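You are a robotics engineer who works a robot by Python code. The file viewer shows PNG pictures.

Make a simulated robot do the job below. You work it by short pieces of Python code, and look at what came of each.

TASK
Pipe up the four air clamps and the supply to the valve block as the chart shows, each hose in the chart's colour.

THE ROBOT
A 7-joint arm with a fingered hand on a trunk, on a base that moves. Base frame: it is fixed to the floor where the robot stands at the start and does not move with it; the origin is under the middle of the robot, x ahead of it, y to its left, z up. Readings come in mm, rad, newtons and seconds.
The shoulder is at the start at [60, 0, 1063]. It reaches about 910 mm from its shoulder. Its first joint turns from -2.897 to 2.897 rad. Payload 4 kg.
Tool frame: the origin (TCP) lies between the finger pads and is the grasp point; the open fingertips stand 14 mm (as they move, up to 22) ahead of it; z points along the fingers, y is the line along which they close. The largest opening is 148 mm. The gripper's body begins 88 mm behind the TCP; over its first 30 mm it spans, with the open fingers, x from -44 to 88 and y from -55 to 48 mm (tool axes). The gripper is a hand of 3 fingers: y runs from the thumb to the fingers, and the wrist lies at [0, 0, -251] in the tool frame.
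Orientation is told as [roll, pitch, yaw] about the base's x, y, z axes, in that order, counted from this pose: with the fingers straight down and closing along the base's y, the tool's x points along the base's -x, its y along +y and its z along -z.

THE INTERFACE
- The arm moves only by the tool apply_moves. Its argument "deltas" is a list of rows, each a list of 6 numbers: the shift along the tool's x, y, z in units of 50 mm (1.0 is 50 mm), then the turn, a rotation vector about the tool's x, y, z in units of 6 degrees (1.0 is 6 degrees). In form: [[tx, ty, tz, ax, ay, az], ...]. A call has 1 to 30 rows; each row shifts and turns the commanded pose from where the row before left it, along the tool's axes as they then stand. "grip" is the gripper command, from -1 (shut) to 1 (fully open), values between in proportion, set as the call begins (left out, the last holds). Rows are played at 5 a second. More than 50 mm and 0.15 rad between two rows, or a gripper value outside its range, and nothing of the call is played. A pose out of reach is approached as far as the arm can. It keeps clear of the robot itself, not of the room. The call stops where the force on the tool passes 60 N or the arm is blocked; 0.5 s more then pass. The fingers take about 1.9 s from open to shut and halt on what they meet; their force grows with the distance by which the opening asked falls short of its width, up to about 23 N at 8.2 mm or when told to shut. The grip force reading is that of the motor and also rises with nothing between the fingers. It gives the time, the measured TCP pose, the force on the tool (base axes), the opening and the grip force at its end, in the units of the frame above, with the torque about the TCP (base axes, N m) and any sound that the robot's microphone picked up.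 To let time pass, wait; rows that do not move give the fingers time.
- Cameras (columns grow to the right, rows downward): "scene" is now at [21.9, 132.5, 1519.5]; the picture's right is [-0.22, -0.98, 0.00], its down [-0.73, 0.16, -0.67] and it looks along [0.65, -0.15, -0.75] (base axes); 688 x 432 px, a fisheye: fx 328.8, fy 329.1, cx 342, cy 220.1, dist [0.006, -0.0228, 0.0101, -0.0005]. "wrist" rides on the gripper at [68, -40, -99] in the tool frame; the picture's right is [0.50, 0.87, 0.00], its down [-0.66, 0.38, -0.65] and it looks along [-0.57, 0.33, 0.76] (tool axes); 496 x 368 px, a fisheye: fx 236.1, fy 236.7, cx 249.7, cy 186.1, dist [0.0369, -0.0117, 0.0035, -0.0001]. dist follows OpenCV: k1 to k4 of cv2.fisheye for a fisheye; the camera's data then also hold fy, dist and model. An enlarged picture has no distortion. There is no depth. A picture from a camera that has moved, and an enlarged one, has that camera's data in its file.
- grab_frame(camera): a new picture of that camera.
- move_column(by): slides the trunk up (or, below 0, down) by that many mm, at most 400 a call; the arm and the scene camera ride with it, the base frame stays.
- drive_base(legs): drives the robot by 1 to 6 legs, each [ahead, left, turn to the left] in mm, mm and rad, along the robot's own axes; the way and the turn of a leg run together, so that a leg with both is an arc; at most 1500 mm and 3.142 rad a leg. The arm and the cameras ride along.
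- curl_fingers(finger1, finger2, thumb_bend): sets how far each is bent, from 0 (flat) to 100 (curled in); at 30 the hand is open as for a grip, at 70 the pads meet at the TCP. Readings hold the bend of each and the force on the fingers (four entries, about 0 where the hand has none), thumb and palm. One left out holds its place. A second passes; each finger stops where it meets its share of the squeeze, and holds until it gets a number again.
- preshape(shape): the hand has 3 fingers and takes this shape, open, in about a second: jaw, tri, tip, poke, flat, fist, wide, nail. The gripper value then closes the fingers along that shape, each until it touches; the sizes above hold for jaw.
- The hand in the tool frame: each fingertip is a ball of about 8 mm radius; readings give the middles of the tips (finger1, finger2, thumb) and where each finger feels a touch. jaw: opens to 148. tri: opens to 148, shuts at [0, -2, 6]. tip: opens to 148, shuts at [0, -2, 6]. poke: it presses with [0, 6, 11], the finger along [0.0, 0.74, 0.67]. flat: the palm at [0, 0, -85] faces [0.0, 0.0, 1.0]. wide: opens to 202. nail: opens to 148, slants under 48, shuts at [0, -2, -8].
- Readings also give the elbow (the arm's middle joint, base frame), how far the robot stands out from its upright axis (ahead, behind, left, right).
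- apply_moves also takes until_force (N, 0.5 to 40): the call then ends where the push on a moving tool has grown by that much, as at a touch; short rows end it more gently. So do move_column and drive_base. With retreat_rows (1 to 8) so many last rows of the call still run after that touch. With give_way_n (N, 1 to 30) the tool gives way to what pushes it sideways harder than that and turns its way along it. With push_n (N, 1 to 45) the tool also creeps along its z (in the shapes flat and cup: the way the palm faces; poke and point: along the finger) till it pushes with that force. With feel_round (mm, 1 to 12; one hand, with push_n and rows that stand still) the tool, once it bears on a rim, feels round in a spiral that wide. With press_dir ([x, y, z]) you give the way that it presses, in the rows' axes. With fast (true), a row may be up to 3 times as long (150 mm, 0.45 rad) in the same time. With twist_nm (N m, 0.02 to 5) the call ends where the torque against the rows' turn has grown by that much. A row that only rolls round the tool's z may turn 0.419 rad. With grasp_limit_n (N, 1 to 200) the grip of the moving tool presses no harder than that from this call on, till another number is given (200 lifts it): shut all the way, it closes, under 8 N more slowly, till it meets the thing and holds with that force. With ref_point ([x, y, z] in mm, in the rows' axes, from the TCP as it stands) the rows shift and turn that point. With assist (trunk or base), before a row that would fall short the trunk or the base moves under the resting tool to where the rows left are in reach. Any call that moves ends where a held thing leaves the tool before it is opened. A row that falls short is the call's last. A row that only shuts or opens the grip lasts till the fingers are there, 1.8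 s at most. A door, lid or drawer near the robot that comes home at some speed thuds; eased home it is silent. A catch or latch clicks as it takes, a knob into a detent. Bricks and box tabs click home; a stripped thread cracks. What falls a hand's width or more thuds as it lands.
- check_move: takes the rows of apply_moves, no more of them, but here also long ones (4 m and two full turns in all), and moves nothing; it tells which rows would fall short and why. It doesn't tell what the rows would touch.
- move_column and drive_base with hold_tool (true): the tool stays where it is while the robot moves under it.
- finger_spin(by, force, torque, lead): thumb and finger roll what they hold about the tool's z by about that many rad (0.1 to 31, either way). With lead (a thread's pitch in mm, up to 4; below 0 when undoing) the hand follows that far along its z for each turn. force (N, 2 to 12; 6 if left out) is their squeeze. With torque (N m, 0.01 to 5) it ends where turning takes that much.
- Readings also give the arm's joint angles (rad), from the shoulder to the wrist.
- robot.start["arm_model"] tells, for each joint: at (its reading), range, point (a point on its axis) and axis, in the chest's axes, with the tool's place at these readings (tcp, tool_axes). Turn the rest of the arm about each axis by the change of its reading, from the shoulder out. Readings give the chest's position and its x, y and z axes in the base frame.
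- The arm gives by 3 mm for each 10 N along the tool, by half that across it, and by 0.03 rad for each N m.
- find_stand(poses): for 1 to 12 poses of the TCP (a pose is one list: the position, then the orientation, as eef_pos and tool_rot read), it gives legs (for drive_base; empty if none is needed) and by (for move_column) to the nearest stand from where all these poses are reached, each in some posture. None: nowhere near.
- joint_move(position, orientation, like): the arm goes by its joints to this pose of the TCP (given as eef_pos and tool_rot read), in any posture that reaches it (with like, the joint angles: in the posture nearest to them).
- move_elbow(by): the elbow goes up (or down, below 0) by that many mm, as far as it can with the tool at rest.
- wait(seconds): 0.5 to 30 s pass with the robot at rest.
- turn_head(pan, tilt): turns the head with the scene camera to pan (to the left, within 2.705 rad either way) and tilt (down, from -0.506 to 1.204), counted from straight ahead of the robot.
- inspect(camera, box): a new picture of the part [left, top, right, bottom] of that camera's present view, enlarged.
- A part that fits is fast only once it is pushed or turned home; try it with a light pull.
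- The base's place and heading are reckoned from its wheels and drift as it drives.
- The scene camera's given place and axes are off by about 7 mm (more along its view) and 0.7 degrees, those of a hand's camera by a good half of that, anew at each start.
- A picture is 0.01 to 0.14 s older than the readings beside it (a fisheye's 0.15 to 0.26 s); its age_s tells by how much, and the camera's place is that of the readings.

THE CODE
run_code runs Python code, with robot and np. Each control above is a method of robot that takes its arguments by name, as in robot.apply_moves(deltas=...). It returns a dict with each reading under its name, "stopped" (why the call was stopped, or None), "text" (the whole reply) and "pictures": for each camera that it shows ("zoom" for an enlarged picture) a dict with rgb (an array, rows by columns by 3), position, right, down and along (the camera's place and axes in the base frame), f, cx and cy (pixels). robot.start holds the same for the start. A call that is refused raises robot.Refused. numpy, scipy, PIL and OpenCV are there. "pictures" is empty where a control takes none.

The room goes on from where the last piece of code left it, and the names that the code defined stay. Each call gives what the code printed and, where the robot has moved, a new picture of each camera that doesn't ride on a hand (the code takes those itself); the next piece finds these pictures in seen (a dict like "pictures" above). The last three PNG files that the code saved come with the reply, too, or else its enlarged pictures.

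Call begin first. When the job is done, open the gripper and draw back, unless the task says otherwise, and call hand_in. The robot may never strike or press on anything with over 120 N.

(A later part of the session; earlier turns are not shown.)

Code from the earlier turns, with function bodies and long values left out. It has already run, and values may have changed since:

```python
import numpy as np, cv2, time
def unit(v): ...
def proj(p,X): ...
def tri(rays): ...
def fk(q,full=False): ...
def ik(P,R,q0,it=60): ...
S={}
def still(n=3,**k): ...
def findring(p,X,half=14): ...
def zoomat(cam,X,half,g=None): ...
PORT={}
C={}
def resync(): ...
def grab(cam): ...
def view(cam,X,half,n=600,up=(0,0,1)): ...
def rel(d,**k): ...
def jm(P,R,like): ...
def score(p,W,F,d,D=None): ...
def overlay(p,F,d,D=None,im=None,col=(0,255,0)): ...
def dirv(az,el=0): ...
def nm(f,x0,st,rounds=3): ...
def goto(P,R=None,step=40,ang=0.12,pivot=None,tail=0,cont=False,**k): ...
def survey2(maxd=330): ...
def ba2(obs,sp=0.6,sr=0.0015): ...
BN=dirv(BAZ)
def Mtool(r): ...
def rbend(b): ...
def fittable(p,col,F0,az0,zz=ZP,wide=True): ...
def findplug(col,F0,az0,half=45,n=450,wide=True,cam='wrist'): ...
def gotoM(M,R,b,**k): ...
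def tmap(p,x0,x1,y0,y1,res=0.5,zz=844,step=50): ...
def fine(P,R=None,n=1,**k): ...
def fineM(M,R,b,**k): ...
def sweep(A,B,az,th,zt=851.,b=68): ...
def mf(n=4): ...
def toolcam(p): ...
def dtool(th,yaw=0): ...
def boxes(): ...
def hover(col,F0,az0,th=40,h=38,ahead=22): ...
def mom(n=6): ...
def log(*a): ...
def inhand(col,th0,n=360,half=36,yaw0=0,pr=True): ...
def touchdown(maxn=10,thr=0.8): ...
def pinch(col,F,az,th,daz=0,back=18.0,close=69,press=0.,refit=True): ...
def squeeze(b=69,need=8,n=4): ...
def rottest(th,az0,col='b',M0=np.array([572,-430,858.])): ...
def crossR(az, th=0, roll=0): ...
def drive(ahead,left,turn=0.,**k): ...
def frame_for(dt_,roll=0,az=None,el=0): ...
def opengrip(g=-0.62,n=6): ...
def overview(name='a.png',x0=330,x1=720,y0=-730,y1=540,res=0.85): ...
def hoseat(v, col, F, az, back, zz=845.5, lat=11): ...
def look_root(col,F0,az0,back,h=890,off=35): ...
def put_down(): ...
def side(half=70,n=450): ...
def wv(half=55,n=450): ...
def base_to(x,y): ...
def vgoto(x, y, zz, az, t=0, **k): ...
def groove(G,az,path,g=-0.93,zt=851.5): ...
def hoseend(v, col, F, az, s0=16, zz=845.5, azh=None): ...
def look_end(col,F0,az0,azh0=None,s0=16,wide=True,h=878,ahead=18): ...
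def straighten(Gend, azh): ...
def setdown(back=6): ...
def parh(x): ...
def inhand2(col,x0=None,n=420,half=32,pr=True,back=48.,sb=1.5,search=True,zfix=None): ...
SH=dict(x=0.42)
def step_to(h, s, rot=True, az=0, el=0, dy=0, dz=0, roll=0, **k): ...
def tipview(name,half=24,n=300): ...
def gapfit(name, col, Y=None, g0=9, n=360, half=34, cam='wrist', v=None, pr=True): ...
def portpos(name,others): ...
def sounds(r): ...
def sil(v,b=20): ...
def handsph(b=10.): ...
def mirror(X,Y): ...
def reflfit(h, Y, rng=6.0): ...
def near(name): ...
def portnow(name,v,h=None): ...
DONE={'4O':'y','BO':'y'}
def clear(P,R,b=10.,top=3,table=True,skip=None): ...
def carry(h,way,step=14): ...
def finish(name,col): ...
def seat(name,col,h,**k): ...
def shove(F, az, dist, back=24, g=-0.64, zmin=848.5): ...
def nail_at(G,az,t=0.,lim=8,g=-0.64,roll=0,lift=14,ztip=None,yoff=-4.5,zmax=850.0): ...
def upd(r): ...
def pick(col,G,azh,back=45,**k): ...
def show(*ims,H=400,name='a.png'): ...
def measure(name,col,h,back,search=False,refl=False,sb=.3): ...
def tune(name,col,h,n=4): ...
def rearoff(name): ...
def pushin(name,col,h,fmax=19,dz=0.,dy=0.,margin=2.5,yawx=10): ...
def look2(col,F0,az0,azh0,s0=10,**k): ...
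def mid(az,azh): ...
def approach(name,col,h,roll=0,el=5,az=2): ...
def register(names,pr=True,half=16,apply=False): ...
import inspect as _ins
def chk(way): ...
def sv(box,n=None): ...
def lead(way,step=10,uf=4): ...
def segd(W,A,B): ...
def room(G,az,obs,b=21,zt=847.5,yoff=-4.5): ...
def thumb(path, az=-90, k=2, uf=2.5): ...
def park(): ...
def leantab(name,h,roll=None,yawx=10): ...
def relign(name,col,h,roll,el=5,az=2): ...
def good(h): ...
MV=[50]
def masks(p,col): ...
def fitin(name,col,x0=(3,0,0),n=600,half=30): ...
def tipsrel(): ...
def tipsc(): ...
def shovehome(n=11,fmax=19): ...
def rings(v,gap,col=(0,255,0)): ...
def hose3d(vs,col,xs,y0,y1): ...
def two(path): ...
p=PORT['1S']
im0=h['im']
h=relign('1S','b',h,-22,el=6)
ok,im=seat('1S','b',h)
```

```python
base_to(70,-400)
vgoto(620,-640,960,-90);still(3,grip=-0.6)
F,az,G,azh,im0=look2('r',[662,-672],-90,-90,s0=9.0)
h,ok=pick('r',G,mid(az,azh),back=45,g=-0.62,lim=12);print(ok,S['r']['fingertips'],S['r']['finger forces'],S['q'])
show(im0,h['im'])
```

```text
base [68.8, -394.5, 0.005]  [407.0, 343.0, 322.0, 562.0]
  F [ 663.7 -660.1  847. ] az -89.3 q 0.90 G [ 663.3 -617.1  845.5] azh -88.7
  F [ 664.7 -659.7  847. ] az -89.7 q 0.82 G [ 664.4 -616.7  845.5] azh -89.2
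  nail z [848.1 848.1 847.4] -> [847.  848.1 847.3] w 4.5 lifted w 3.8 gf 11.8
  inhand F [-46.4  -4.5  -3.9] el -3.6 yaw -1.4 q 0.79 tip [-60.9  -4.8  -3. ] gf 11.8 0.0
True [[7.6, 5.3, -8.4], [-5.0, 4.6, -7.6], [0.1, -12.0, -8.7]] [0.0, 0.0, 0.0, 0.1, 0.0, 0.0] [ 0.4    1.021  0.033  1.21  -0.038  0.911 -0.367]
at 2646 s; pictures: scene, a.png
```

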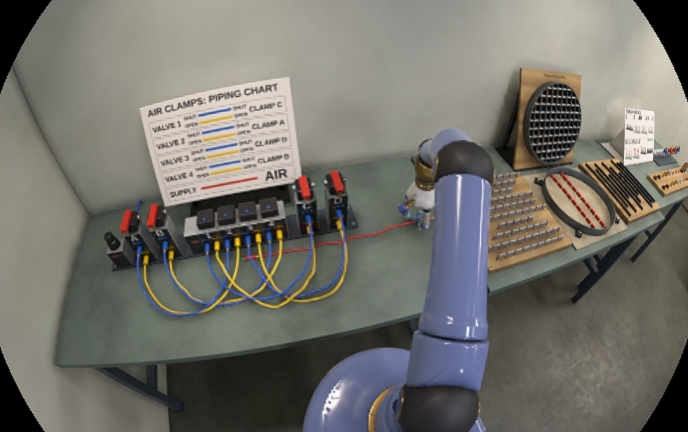

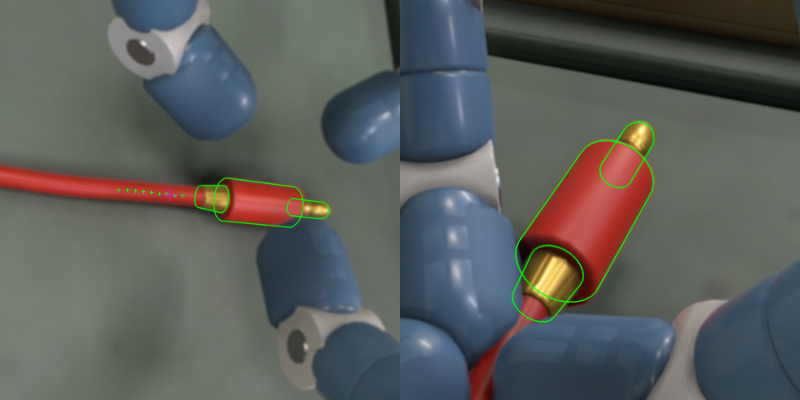

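```python
way=[((655,-645,900),-92,0),((635,-700,960),-95,5),((610,-750,1060),-95,15),((590,-780,1150),-92,28)]
chk(way+[((570,-780,1280),-80,42),((560,-720,1380),-55,52),((570,-620,1400),0,55)])
rel([0,0,15],step=5,cont=True);ims=[]
for w in way:
    if not lead([w],step=8,uf=3):break
    ims.append(sv([230,170,450,330]))
show(*ims[1:])
```

```text
12 every row is in reach
fingertips at the last pose, as now bent (base frame): [[555.0, -614.0, 1399.0], [563.0, -616.0, 1408.0], [560.0, -633.0, 1404.0]]
(655, -645, 900) f [-0.25, -0.18, -0.47] w 3.7 11.8 None
(635, -700, 960) f [0.2, -0.3, -0.06] w 3.7 12.1 None
(610, -750, 1060) f [-0.15, 0.01, -0.08] w 3.8 12.3 None
(590, -780, 1150) f [0.01, 0.11, -0.44] w 3.8 12.0 None
at 2664 s; pictures: scene, a.png
```

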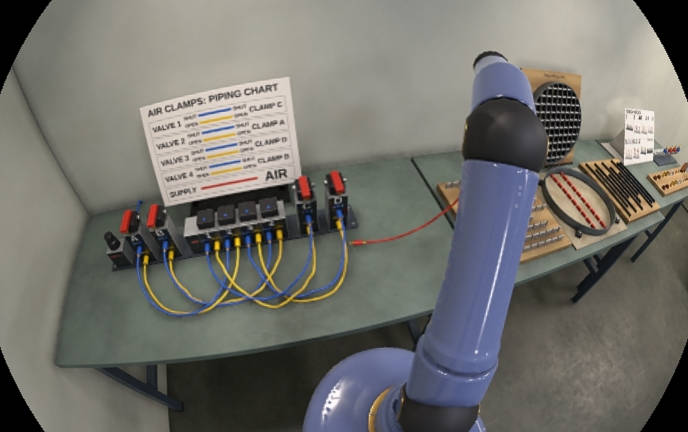

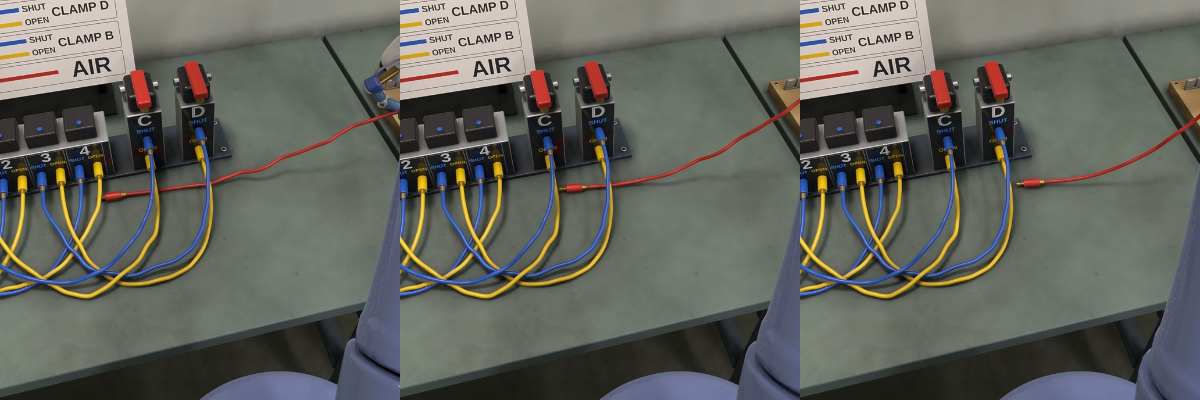

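```python
way=[((570,-780,1280),-80,42),((560,-720,1390),-55,52),((550,-620,1430),0,55),((500,-520,1430),45,50),((460,-450,1410),75,45)]
chk(way+[((455,-450,1375),78,45),((452,-330,1325),82,42),((450,-200,1280),85,38),((450,-30,1195),88,28),((450,130,1060),88,14)])
ok=lead(way[:3],step=10,uf=3)
show(grab('scene')['rgb'])
```

```text
22 every row is in reach
fingertips at the last pose, as now bent (base frame): [[442.0, 122.0, 1068.0], [443.0, 134.0, 1070.0], [460.0, 128.0, 1069.0]]
(570, -780, 1280) f [0.16, -0.21, -0.4] w 3.5 10.6 None
(560, -720, 1390) f [0.28, 0.21, -0.88] w 3.6 12.2 None
(550, -620, 1430) f [0.05, 0.1, -0.41] w 3.6 11.6 None
at 2681 s; pictures: scene, a.png
```

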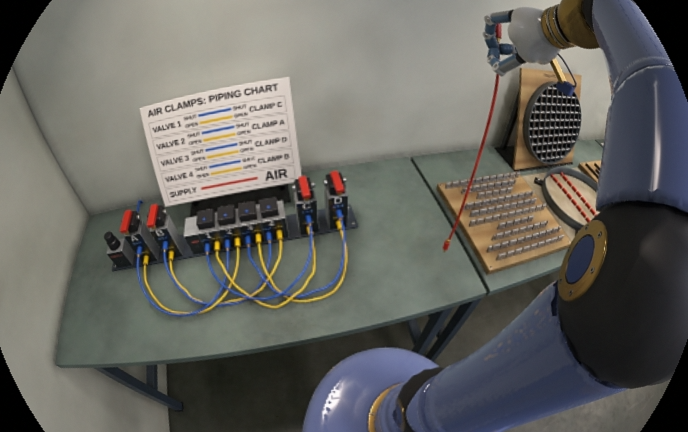

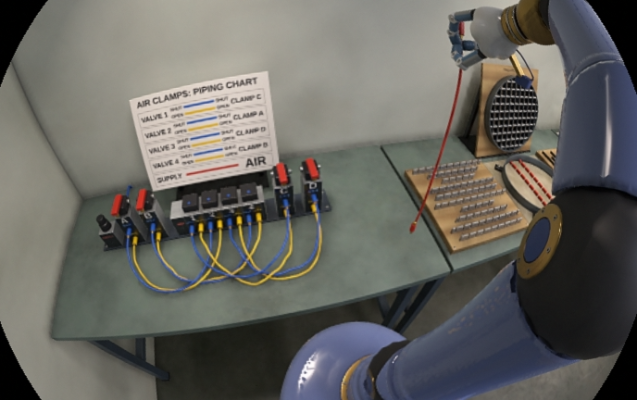

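```python
ok=lead([((510,-560,1430),40,50),((480,-500,1405),75,45),((478,-500,1382),78,45)],step=8,uf=3)
upd(robot.wait(seconds=2))
g=grab('scene');print(proj(g,np.array([[460,-560,860],[440,-560,860],[460,-560,840]])).round())
show(sv([360,220,470,330]),grab('wrist')['rgb']);print(S['q'])
```

```text
(510, -560, 1430) f [-0.14, 0.06, -0.68] w 3.3 12.1 None
(480, -500, 1405) f [-0.29, 0.26, -0.8] w 3.3 12.2 None
(478, -500, 1382) f [-0.18, 0.38, -0.45] w 3.3 12.0 None
[[421. 285.]
 [424. 292.]
 [420. 289.]]
[ 1.595  0.478  1.431  1.157  0.332  1.868 -3.012]
at 2694 s; pictures: scene, a.png
```

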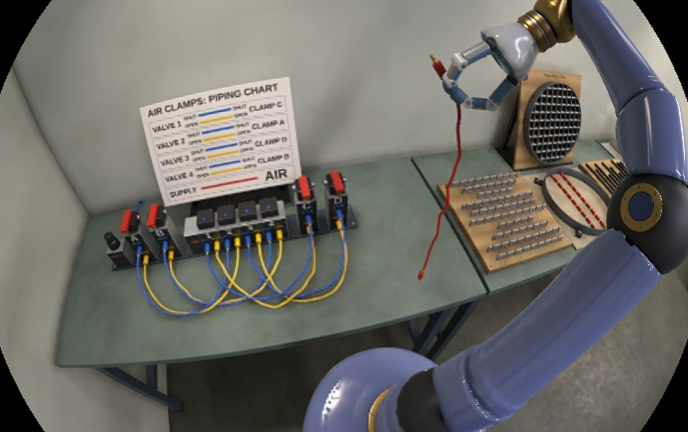

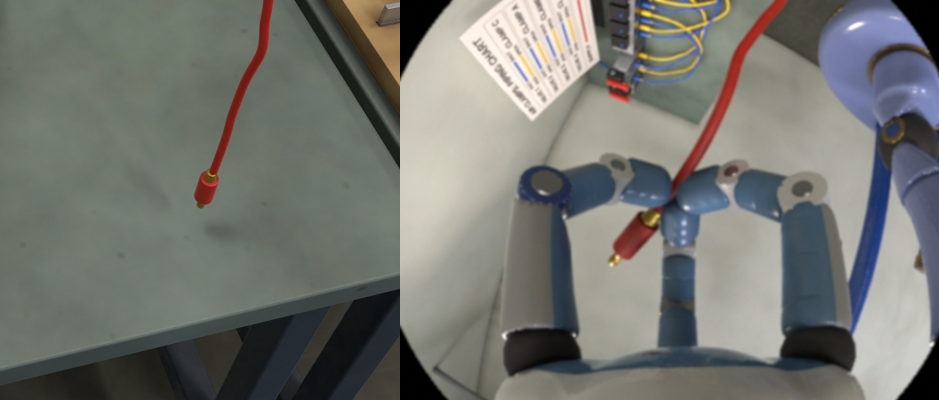

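```python
way=[((470,-480,1358),78,45),((466,-420,1340),78,43),((463,-330,1315),80,40),((460,-200,1272),84,36)]
chk(way+[((458,-30,1195),88,28),((456,130,1060),88,14)])
ims=[]
for w in way:
    if not lead([w],step=8,uf=3):break
    ims.append(sv([300,230,450,350]))
show(*ims);print(S['q'])
```

```text
9 every row is in reach
fingertips at the last pose, as now bent (base frame): [[447.0, 123.0, 1068.0], [448.0, 132.0, 1070.0], [465.0, 128.0, 1068.0]]
(470, -480, 1358) f [0.22, 0.22, -0.47] w 3.3 12.3 None
(466, -420, 1340) f [-0.22, 0.02, -0.83] w 3.3 12.1 None
(463, -330, 1315) f [-0.19, -0.04, -0.51] w 3.3 12.1 None
(460, -200, 1272) f [0.02, 0.01, -0.36] w 3.3 12.1 None
[ 1.588  0.372  2.084  1.806  0.215  1.166 -2.621]
at 2710 s; pictures: scene, a.png
```

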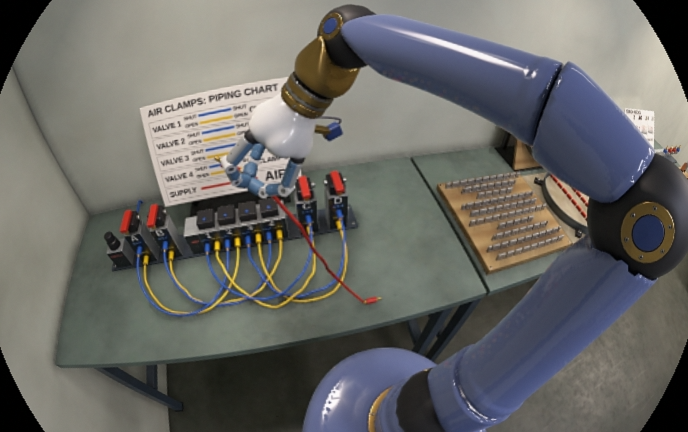

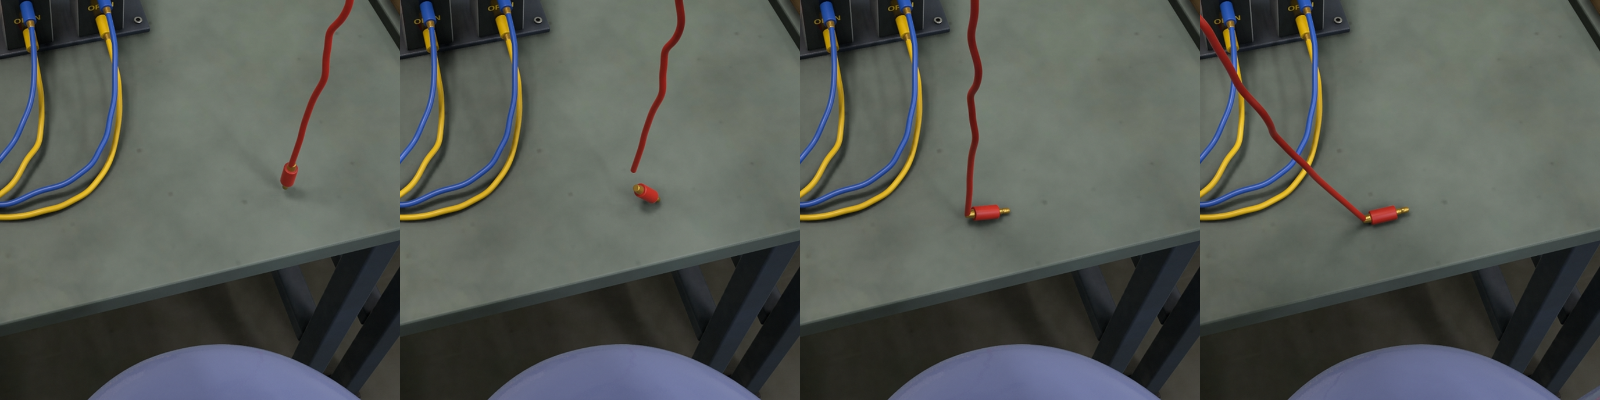

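```python
ims=[]
for w in [((470,-30,1195),86,26),((475,120,1070),86,12)]:
    if not lead([w],step=8,uf=3):break
    ims.append(sv([200,230,400,380]));print(S['q'],S['r']['elbow'])
show(*ims)
```

```text
(470, -30, 1195) f [-0.25, -0.36, -0.31] w 3.3 12.2 None
[ 1.56  -0.365  1.953  1.623  0.787  1.222 -2.84 ] [161.5, -263.9, 1444.9]
(475, 120, 1070) f [0.07, 0.28, -0.54] w 3.3 11.6 None
[ 1.752 -0.929  2.152  1.07   0.909  1.347 -2.541] [207.6, -130.8, 1319.3]
at 2727 s; pictures: scene, a.png
```

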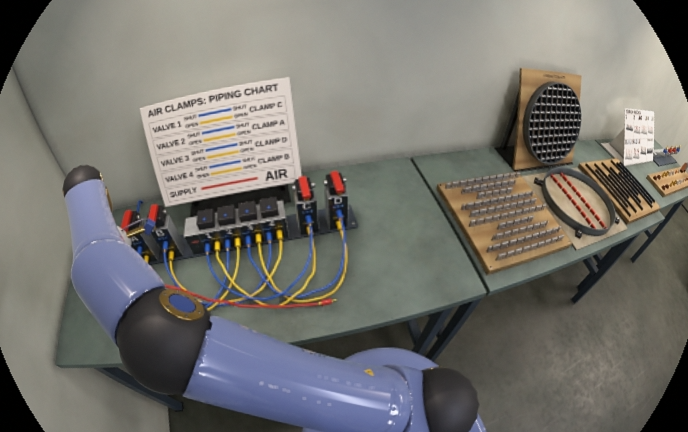

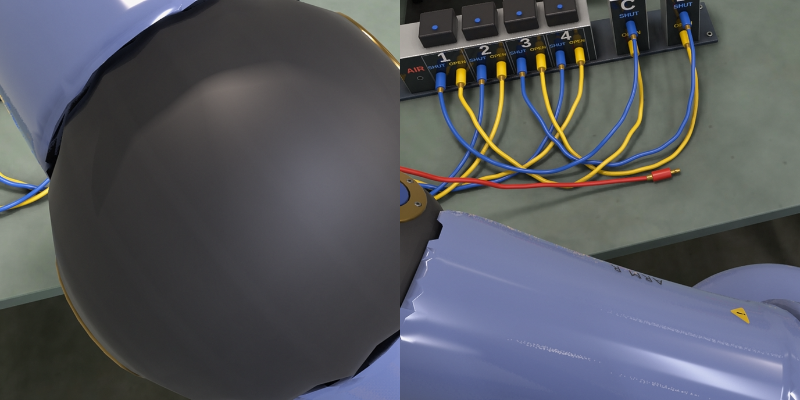

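```python
drive(0,100)
P=C['P'];print(P)
lead([((455,P[1],985),88,5)],step=6,uf=3)
drive(0,70);P=C['P']
lead([((450,P[1],900),88,0)],step=6,uf=3)
drive(0,40);P=C['P'];print(P,S['q'],S['r']['elbow'])
put_down();rel([0,0,120],cont=True)
print(S['P'],S['q']);show(grab('scene')['rgb'])
```

```text
base [67.1, -295.4, 0.004]  [473.0, 343.0, 567.0, 274.0]
[ 474.229  220.989 1069.187]
(455, np.float64(220.98945012097514), 985) f [0.03, 0.07, -0.08] w 3.3 12.2 None
base [70.3, -226.8, 0.0]  [454.0, 343.0, 572.0, 326.0]
(450, np.float64(291.2793414018912), 900) f [-0.05, -0.26, -0.17] w 3.2 11.8 None
base [68.0, -185.4, 0.001]  [449.0, 343.0, 577.0, 321.0]
[449.602 331.907 900.11 ] [ 1.728 -1.218  2.217  1.037  0.908  1.251 -2.499] [204.6, 127.8, 1226.6]
[451.4 335.6 998.6] [ 1.745 -1.107  2.157  0.929  0.848  1.436 -2.445]
at 2752 s; pictures: scene, a.png
```

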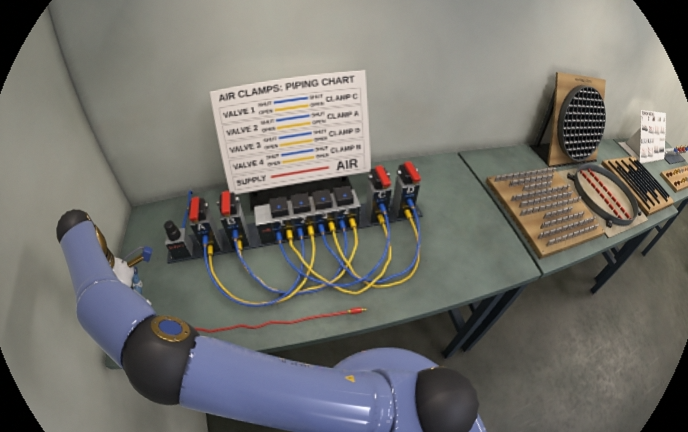

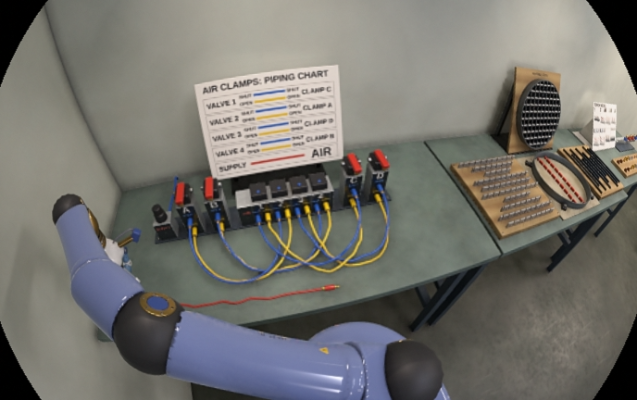

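```python
vgoto(430,100,1080,60);vgoto(420,-150,1130,30)
ch=np.array(S['r']['chest position']);q0=np.array(S['q']);print(q0,S['r']['elbow'])
Pn=np.array([490,-150,1120.]);q1,ok=ik(Pn-ch,crossR(30),np.array([0,0.3,0,1.8,0,1.0,-2.]));print(q1,ok)
pth=[]
for t in np.linspace(0,1,9):
    q=q0+(q1-q0)*t;o=fk(q,True);pth.append(o[0]+ch);print((o[0]+ch).round(),(o[2][3]+ch).round(),(o[2][5]+ch).round())
pth=np.array(pth)
if ok and pth[:,2].min()>1000 and pth[:,0].max()<580: jm(Pn,crossR(30),q1)
```

```text
[ 1.265 -0.464  1.077  2.121  0.426  1.283 -2.457] [116.8, -48.5, 1447.6]
[-0.059  0.05   0.044  1.937 -0.002  1.155 -1.99 ] True
[ 421. -148. 1131.] [ 118.  -48. 1442.] [ 422. -148. 1382.]
[ 426. -146. 1148.] [ 104.  -74. 1452.] [ 415. -152. 1399.]
[ 431. -147. 1160.] [  98. -101. 1460.] [ 414. -159. 1410.]
[ 438. -148. 1166.] [  99. -126. 1465.] [ 418. -166. 1415.]
[ 447. -150. 1166.] [ 107. -149. 1469.] [ 427. -172. 1415.]
[ 457. -152. 1160.] [ 121. -167. 1472.] [ 440. -174. 1409.]
[ 468. -152. 1150.] [ 139. -179. 1472.] [ 456. -171. 1399.]
[ 479. -152. 1136.] [ 160. -184. 1471.] [ 473. -163. 1386.]
[ 490. -150. 1120.] [ 181. -182. 1468.] [ 490. -150. 1371.]
jm [ 490.8 -150.3 1119.3] [-0.047  0.052  0.051  1.939  0.002  1.15  -1.995] [181.5, -182.4, 1469.0]
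at 2759 s; pictures: scene
```

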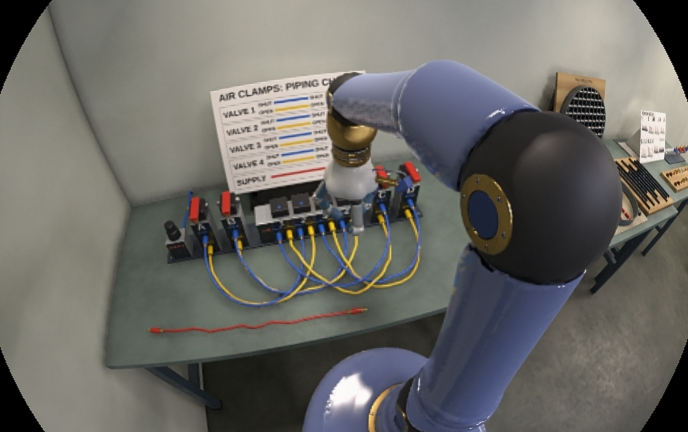

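```python
vgoto(520,-150,1060,30)
base_to(70,60)
still(3,grip=-0.6);vgoto(470,335,950,88)
F,az,G,azh,im0=look2('r',[450,378],88,90,s0=9.0)
print(S['q'])
if abs(az-azh)<14:
    h,ok=pick('r',G,mid(az,azh),back=45,g=-0.62,lim=10);print(ok,S['r']['fingertips'],S['r']['finger forces'],S['q'])
    show(im0,h['im'])
else: show(im0)
```

```text
base [72.9, 63.7, 0.007]  [503.0, 344.0, 323.0, 322.0]
  F [458.5 376.4 847. ] az 84.0 q 0.40 G [454.  333.7 845.5] azh 85.3
  F [459.4 379.  847. ] az 85.1 q 0.70 G [455.4 336.2 845.5] azh 85.6
[-0.503  0.651  0.264  1.941 -0.286  0.59  -2.098]
  nail z [848.2 847.9 847.8] -> [849.7 849.3 849.1] w 5.6 lifted w 4.9 gf 4.4
  inhand F [-46.7  -7.4  -2.9] el -4.1 yaw -2.7 q 0.86 tip [-61.1  -8.1  -1.9] gf 4.4 0.1
True [[7.2, 4.0, -8.9], [-5.1, 4.2, -8.5], [0.0, -12.2, -9.0]] [0.1, 0.1, 0.0, 0.1, 0.0, 0.0] [-0.499  0.682  0.246  1.983 -0.323  0.508 -2.079]
at 2778 s; pictures: scene, a.png
```

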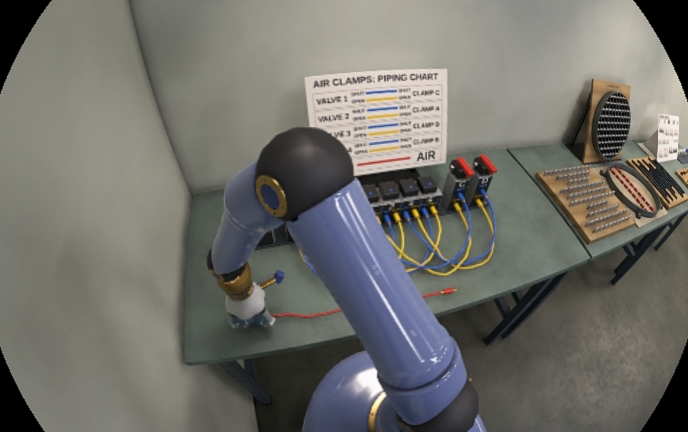

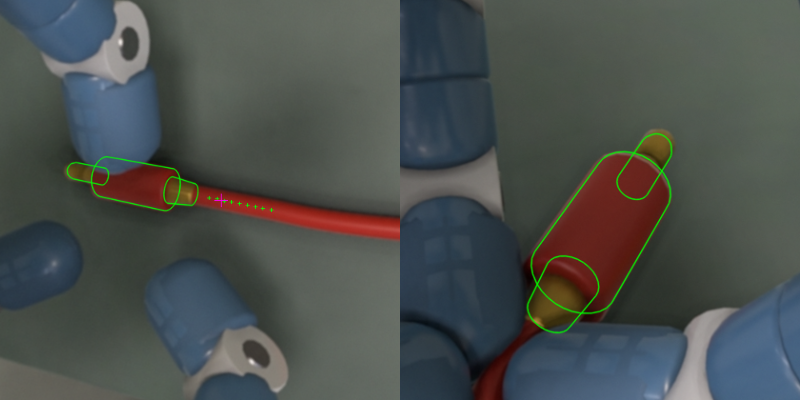

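```python
p=PORT['SUP'];print(p)
rel([0,0,20],step=8)
carry(h,[([520,394,895],80),([590,372,900],55),([630,320,895],20),([p[0]-38,p[1]+2,p[2]+7],2,0)],step=10)
print(near('SUP'))
g=grab('wrist');show(g['rgb'])
print(register([n for n in near('SUP') if n not in DONE],apply=True),SH['x'])
```

```text
[682.607 291.987 877.972]
['SUP', 'AO', 'AS', 'BO', 'BS', 'AIR']
  rings 1
[ 0.   6.3 -1.9] 0.10159437433841194
at 2786 s; pictures: scene, a.png
```

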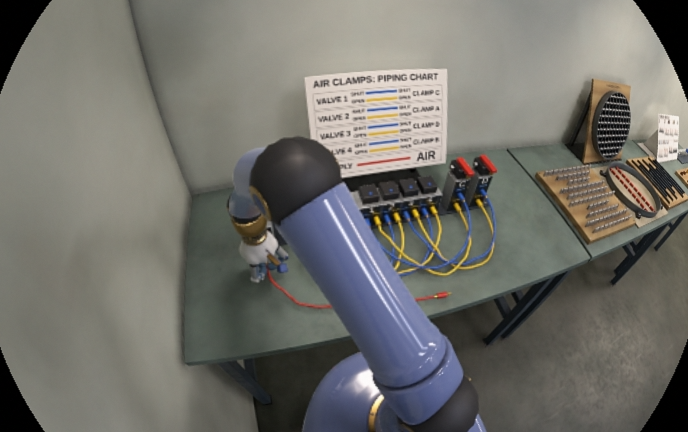

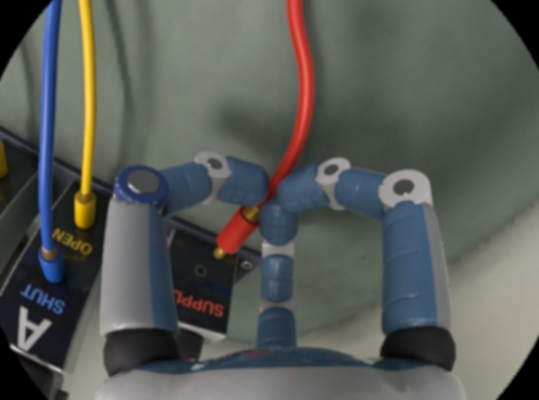

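```python
def ring2(name,moves):
    rays=[]
    for m in moves:
        rel(m,step=10,tail=3);g=grab('wrist');pz=zoomat('wrist',PORT[name],22,g)
        Y_,s_,r_,im_=findring(pz,PORT[name],16);print(Y_.round(1),round(s_,2))
        if s_>0.75: rays.append((pz['position'],unit(Y_-pz['position'])))
    X,e=tri(rays);print('tri',X.round(1),np.round(e,2));return X
X=ring2('SUP',[[0,0,0],[-5,45,0],[0,-45,35],[5,0,-35]])
d=X-PORT['SUP'];d[2]=0;print(d)
if np.abs(d).max()<9:
    for n in PORT: PORT[n]=PORT[n]+d
    SH.update(x=0.,yz=np.zeros(3))
    MV[0]=50
    h=approach('SUP','r',h);good(h);print(clear(C['P'],C['R'],b=10,table=False))
    show(h['im'])
```

```text
[682.6 298.2 876. ] 0.95
[682.6 293.6 868.4] 0.14
[682.6 297.3 876. ] 0.96
[682.6 296.7 876.4] 0.95
tri [681.5 297.1 876.8] [0.77 0.09 0.68]
[-1.086  5.096  0.   ]
  rings 1
  tip-port [-3.4  1.5  1. ] axis az 1.7 el 6.2 hand el -4.7 yaw -6.4 back 45.4 q 0.90 ring 0.76 refl 0.50 (30)
  tip-port [-3.2  0.7 -0.5] axis az 1.5 el 6.4 hand el -4.5 yaw -6.6 back 44.8 q 0.89 ring 0.78 refl -0.75 (27)
  tip-port [-3.9 -0.7 -0.1] axis az 2.2 el 5.1 hand el -5.8 yaw -6.0 back 45.2 q 0.90 ring 0.78 refl 0.50 (34)
  check 0.0 33.66048 [-3.9 -0.7 -0.1]
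[(17.3, 'sup', (-45, 26, -41)), (30.9, 'knob', (-45, 26, -41)), (39.6, 'plugAS', (0, -52, -41))]
at 2802 s; pictures: scene, a.png
```

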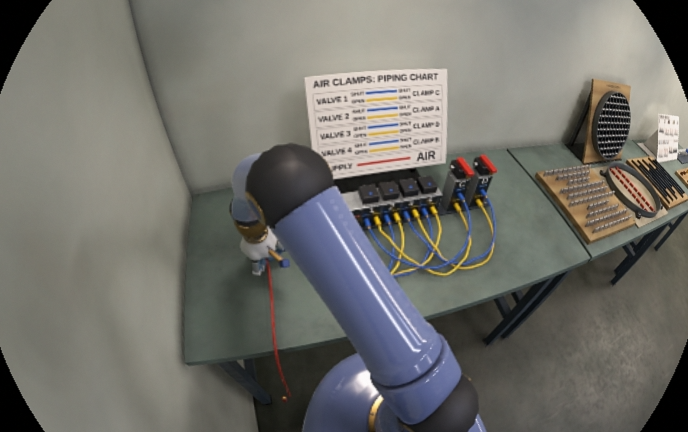

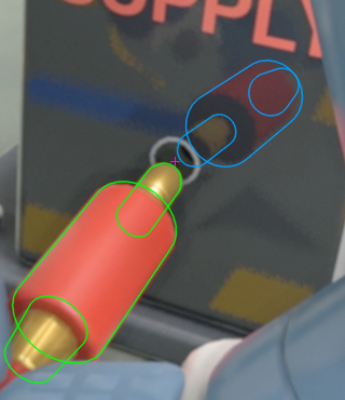

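```python
ok,im=seat('SUP','r',h,margin=4);print(ok);show(im)
if ok: park();overview('b.png',x0=230)
```

```text
goto off by [-8.053 -1.397 -3.031] 0.007 
   lean 2 -0.5:0.3 1.5:0.1 3:0.2 4.2:0.4 5.4:1.3 6:3.0 6.6:3.3 7.2:3.3 8.7:4.0 10.2:5.5 11.7:4.8 13.2:6.9 14.7:9.4 16.2:11.3 17.7:12.7 18.7:15.9 19.7:17.6 20.7:18.6 21.7:23.4 ['heard: snap']
  pull [-19.4, -17.0, -14.9, -14.2, -10.6, -9.5, -6.8, -4.9]
  gap -0.9 az 1.8 el -3.7 [-0.   0.3]
  DONE ['4O', 'BO', '4S', 'BS', '3O', 'DO', '3S', 'DS', '2O', 'AO', '2S', 'AS', '1O', 'CO', 'CS', '1S']
True
goto off by [6.4 4.1 3.9] 0.002 
q [ 0.819  0.749 -0.485  1.098  0.33   1.363 -2.121]
at 2851 s; pictures: scene, a.png, b.png
```

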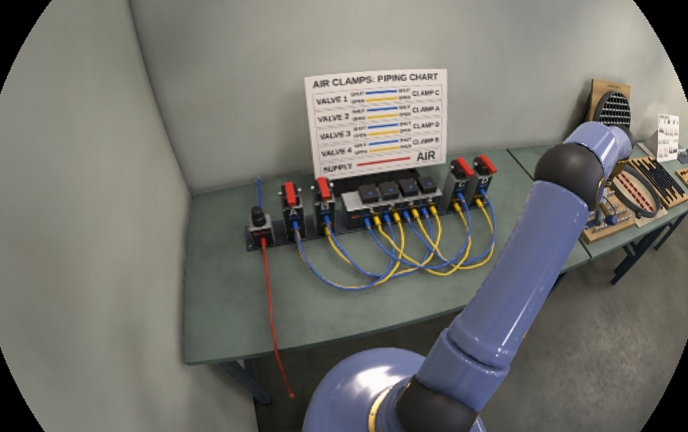

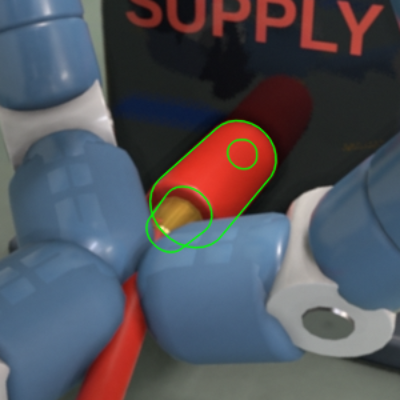

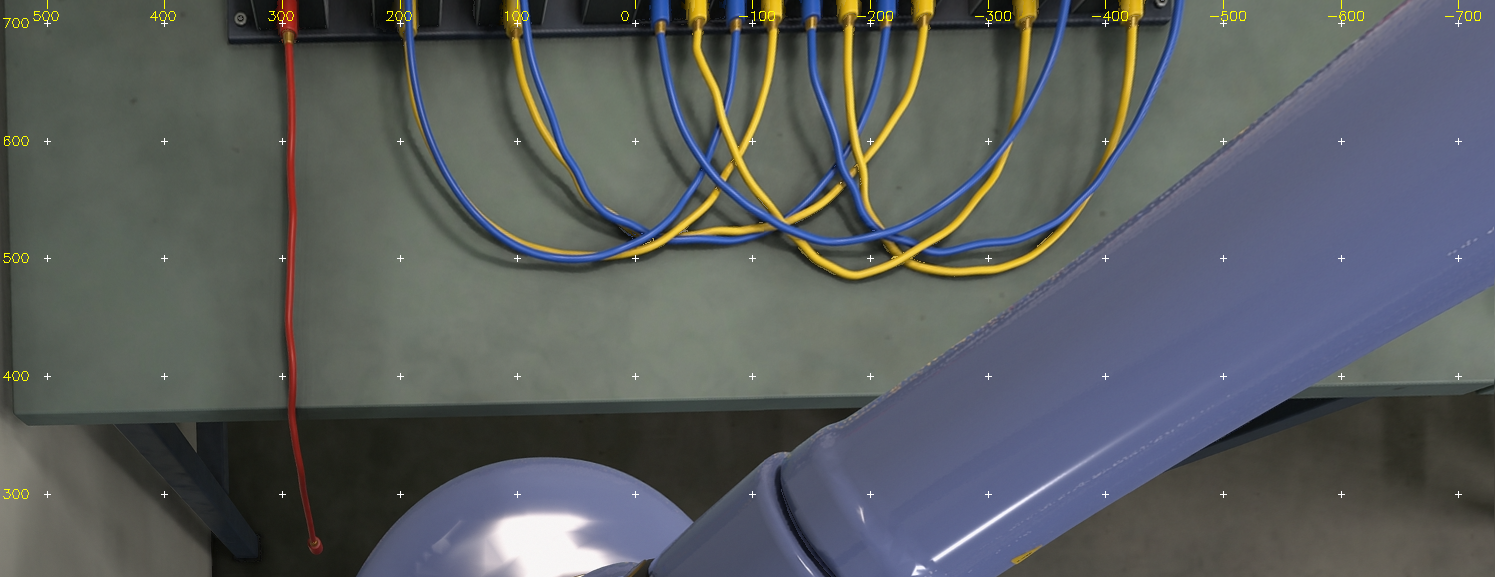

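```python
DONE['SUP']='r'
src=_ins.getsource(goto).replace("e>8:","e>11:");exec(src)
vgoto(520,0,1040,0);still(3,grip=-0.62);resync()
vs=[]
for y_ in (250,385):
    vgoto(455,y_,945,0);vs.append(grab('wrist'))
H3=hose3d(vs,'r',range(370,480,10),260,340);print(H3.round(1),S['q'])
show(tmap(vs[0],340,520,200,400,res=0.5,zz=843),tmap(vs[1],340,520,200,400,res=0.5,zz=843))
```

```text
[[400.  292.7 864.7 229.    1.4]
 [410.  293.6 865.2 219.    1.3]
 [420.  294.9 864.6 206.    1.3]
 [430.  295.6 864.6 196.    1.2]
 [440.  295.4 866.1 217.    1.2]
 [450.  294.2 866.9 142.    1.2]] [-0.761  0.555  0.028  1.815 -0.021  0.778 -0.77 ]
at 2858 s; pictures: scene, a.png
```

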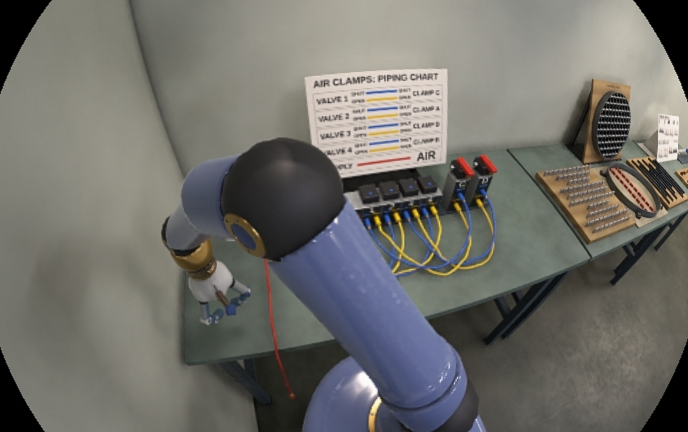

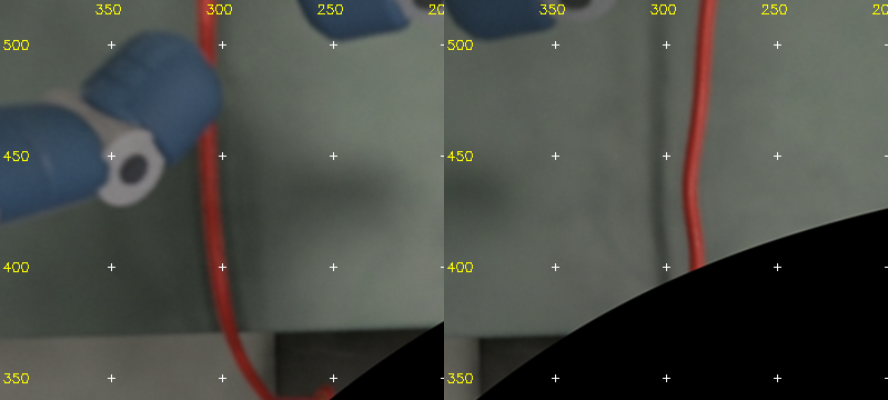

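```python
vs=[]
for y_ in (370,240):
    vgoto(370,y_,950,0);vs.append(grab('wrist'))
H3=hose3d(vs,'r',range(200,400,10),240,340);print(H3.round(1),S['q'])
show(vs[0]['rgb'],vs[1]['rgb'])
```

```text
[[320.  295.  767.9  75.    1. ]
 [330.  292.9 799.8 320.    1.4]
 [340.  294.7 813.9 358.    1.6]
 [350.  295.7 825.8 426.    1.6]
 [360.  296.4 834.2 383.    1.7]
 [370.  296.1 845.2 357.    1.5]
 [380.  296.  843.2   2.    0. ]] [-0.618  0.19   0.023  2.402 -0.007  0.553 -0.925]
at 2860 s; pictures: scene, a.png
```

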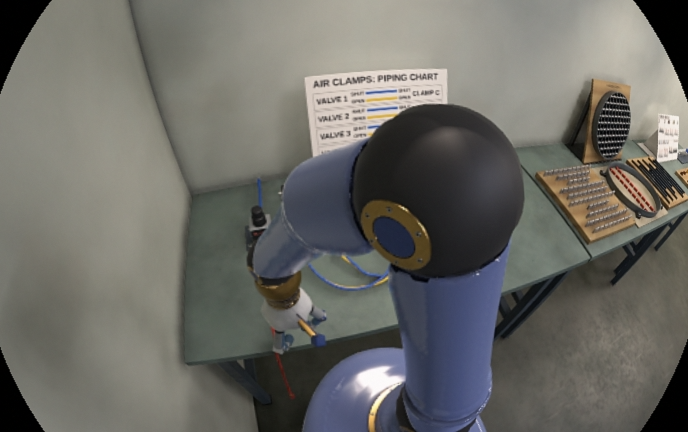

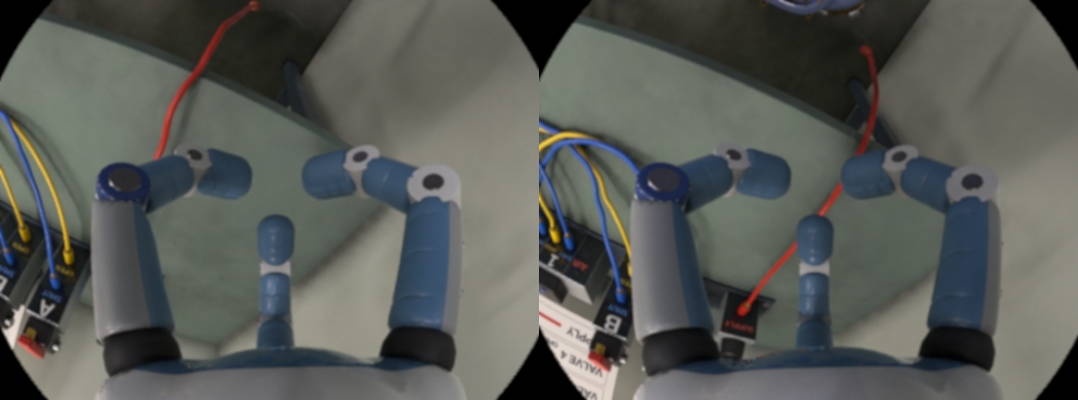

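```python
still(3,grip=-0.56)
R=crossR(0,20);piv=np.array([0,-4.5,-8.]);G=np.array([397,294,861.5]);P=G-R@piv
print(clear(P,R,b=24))
goto(P+[0,0,45],R,step=20,tail=2,cont=True);fine(P+[0,0,15],R);fine(P,R,step=2,until_force=3)
r=still(9,grip=-1,grasp_limit_n=10);print(r['gripper_width'],r['grasp_force'])
im1=grab('wrist')['rgb'];f0=mf(4);lg=[]
rel([0,0,12],step=4,tail=2)
for i in range(10):
    r=rel([-1.5,0,0],tail=4);f=np.array(r['mean force'])-f0;lg.append(round(f[0],1))
    if f[0]>2.8:break
print('pull',lg);im2=view('wrist',PORT['SUP']-BN*15,45,400)['rgb']
rel([1.5*len(lg)+2,0,0],step=3,tail=2)
show(im1,im2)
```

```text
[(4.2, 'table', (39, 23, -14)), (192.5, 'wall', (0, 0, -255)), (204.8, 'plugSUP', (-53, 30, -41))]
1.6 9.8
pull [np.float64(-0.4), np.float64(1.3), np.float64(2.1), np.float64(3.8)]
at 2876 s; pictures: scene, a.png
```

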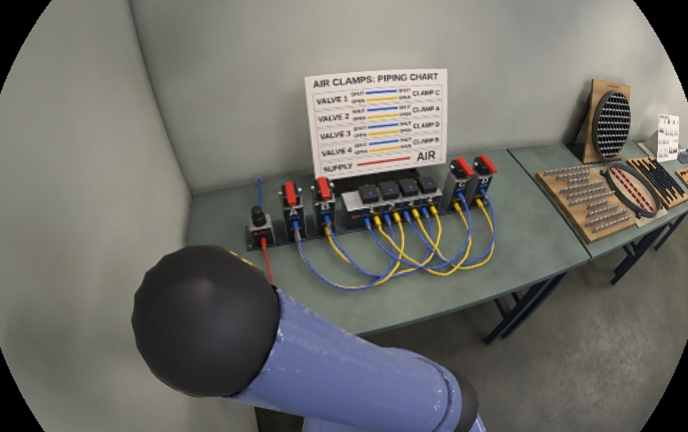

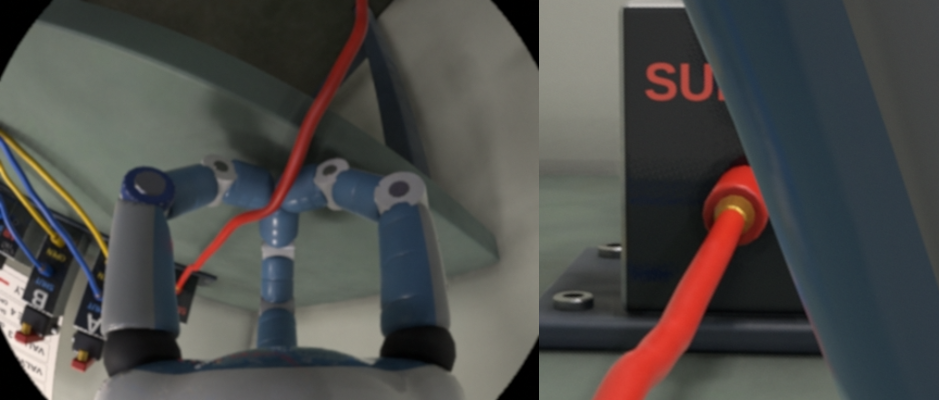

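```python
print(S['q'],S['r']['elbow'],S['P'])
way=[((405,297,895),0,8),((418,296,945),4,-8),((448,292,1000),8,-22),((492,287,1052),14,-32),((517,240,1058),40,-32),((517,190,1040),62,-30)]
chk(way+[((497,163,1000),64,-26),((485,143,950),70,-18),((480,135,900),76,-5),((478,135,866),84,0)])
ok=lead(way[:4],step=6,uf=3);print(S['q'],S['r']['elbow'])
show(grab('wrist')['rgb'],sv([230,260,360,390]))
```

```text
[-1.386  0.586 -0.538  2.416 -0.565 -0.003 -0.045] [184.4, 270.0, 1395.8] [403.8 298.6 865.4]
12 every row is in reach
fingertips at the last pose, as now bent (base frame): [[475.0, 130.0, 874.0], [476.0, 141.0, 874.0], [490.0, 134.0, 874.0]]
(405, 297, 895) f [-0.63, -0.17, -0.43] w 2.0 9.7 None
(418, 296, 945) f [-0.65, 0.18, 0.06] w 2.0 10.5 None
(448, 292, 1000) f [-0.2, 0.09, 0.1] w 2.0 9.8 None
(492, 287, 1052) f [-0.09, 0.02, -0.07] w 2.0 10.4 None
[-0.239  0.738  0.398  1.292 -0.072  1.679 -1.183] [367.2, 136.5, 1360.5]
at 2889 s; pictures: scene, a.png
```

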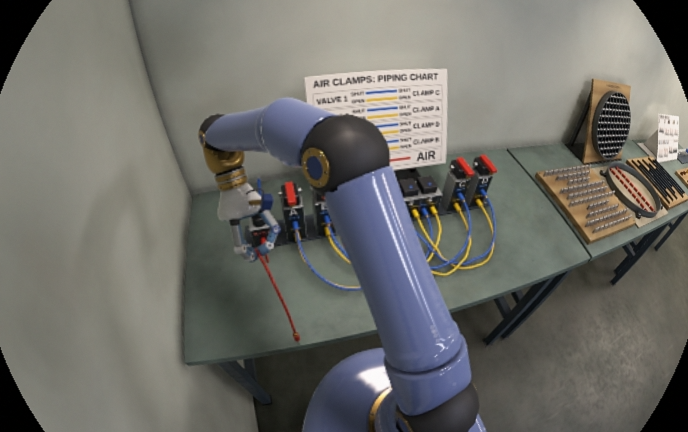

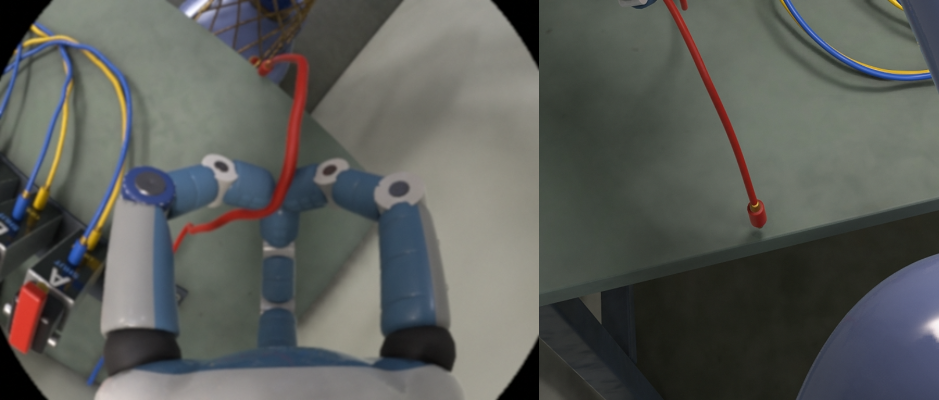

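```python
ims=[]
for w in [((517,240,1058),40,-32),((517,190,1040),62,-30),((497,163,1000),66,-26),((485,143,950),72,-18),((480,135,900),78,-5)]:
    if not lead([w],step=5,uf=3):break
    ims.append(grab('wrist')['rgb'])
print(S['q']);show(ims[1],ims[2],ims[-1])
```

```text
(517, 240, 1058) f [0.04, -0.09, -0.32] w 2.0 10.0 None
(517, 190, 1040) f [-0.08, -0.12, -0.66] w 2.0 10.2 None
(497, 163, 1000) f [-0.25, 0.03, -0.04] w 2.0 10.0 None
(485, 143, 950) f [-0.4, -0.07, 0.05] w 2.0 9.9 None
(480, 135, 900) f [-0.22, -0.16, -0.18] w 2.0 10.0 None
[ 0.195  0.525  0.522  2.192 -0.611  0.607 -2.128]
at 2905 s; pictures: scene, a.png
```

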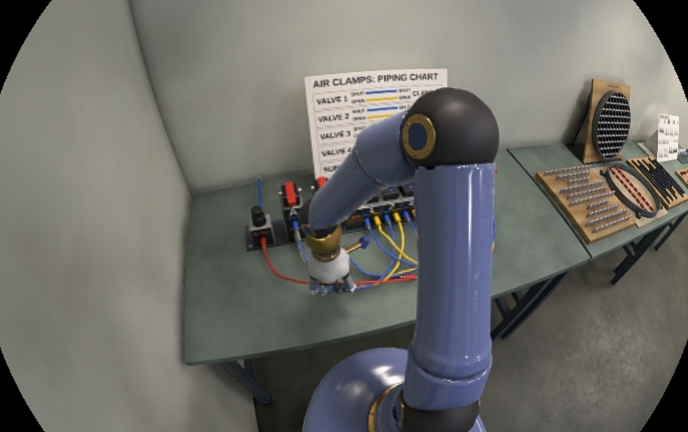

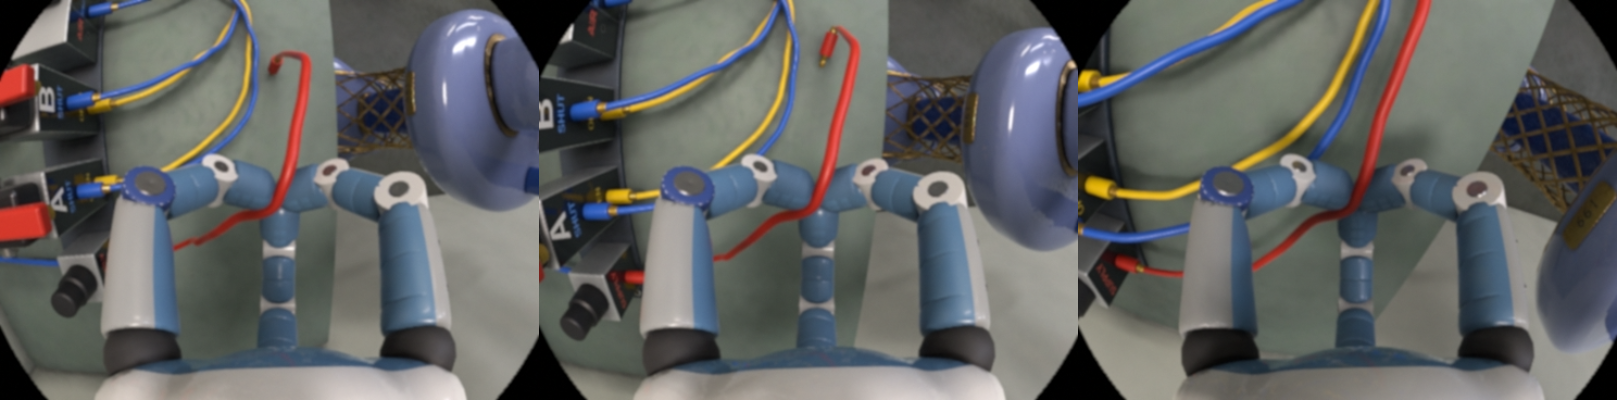

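```python
lead([((472,138,860),79,0)],step=3,uf=3)
upd(robot.wait(seconds=8))
still(8,grip=-0.7);rel([0,0,50],step=6,cont=True)
vgoto(520,100,980,20);park();overview('b.png',x0=300)
```

```text
(472, 138, 860) f [-0.12, -0.28, -0.31] w 2.0 9.9 None
q [ 1.107  0.705  0.049  1.1   -0.024  1.337 -1.934]
at 2928 s; pictures: scene, b.png
```

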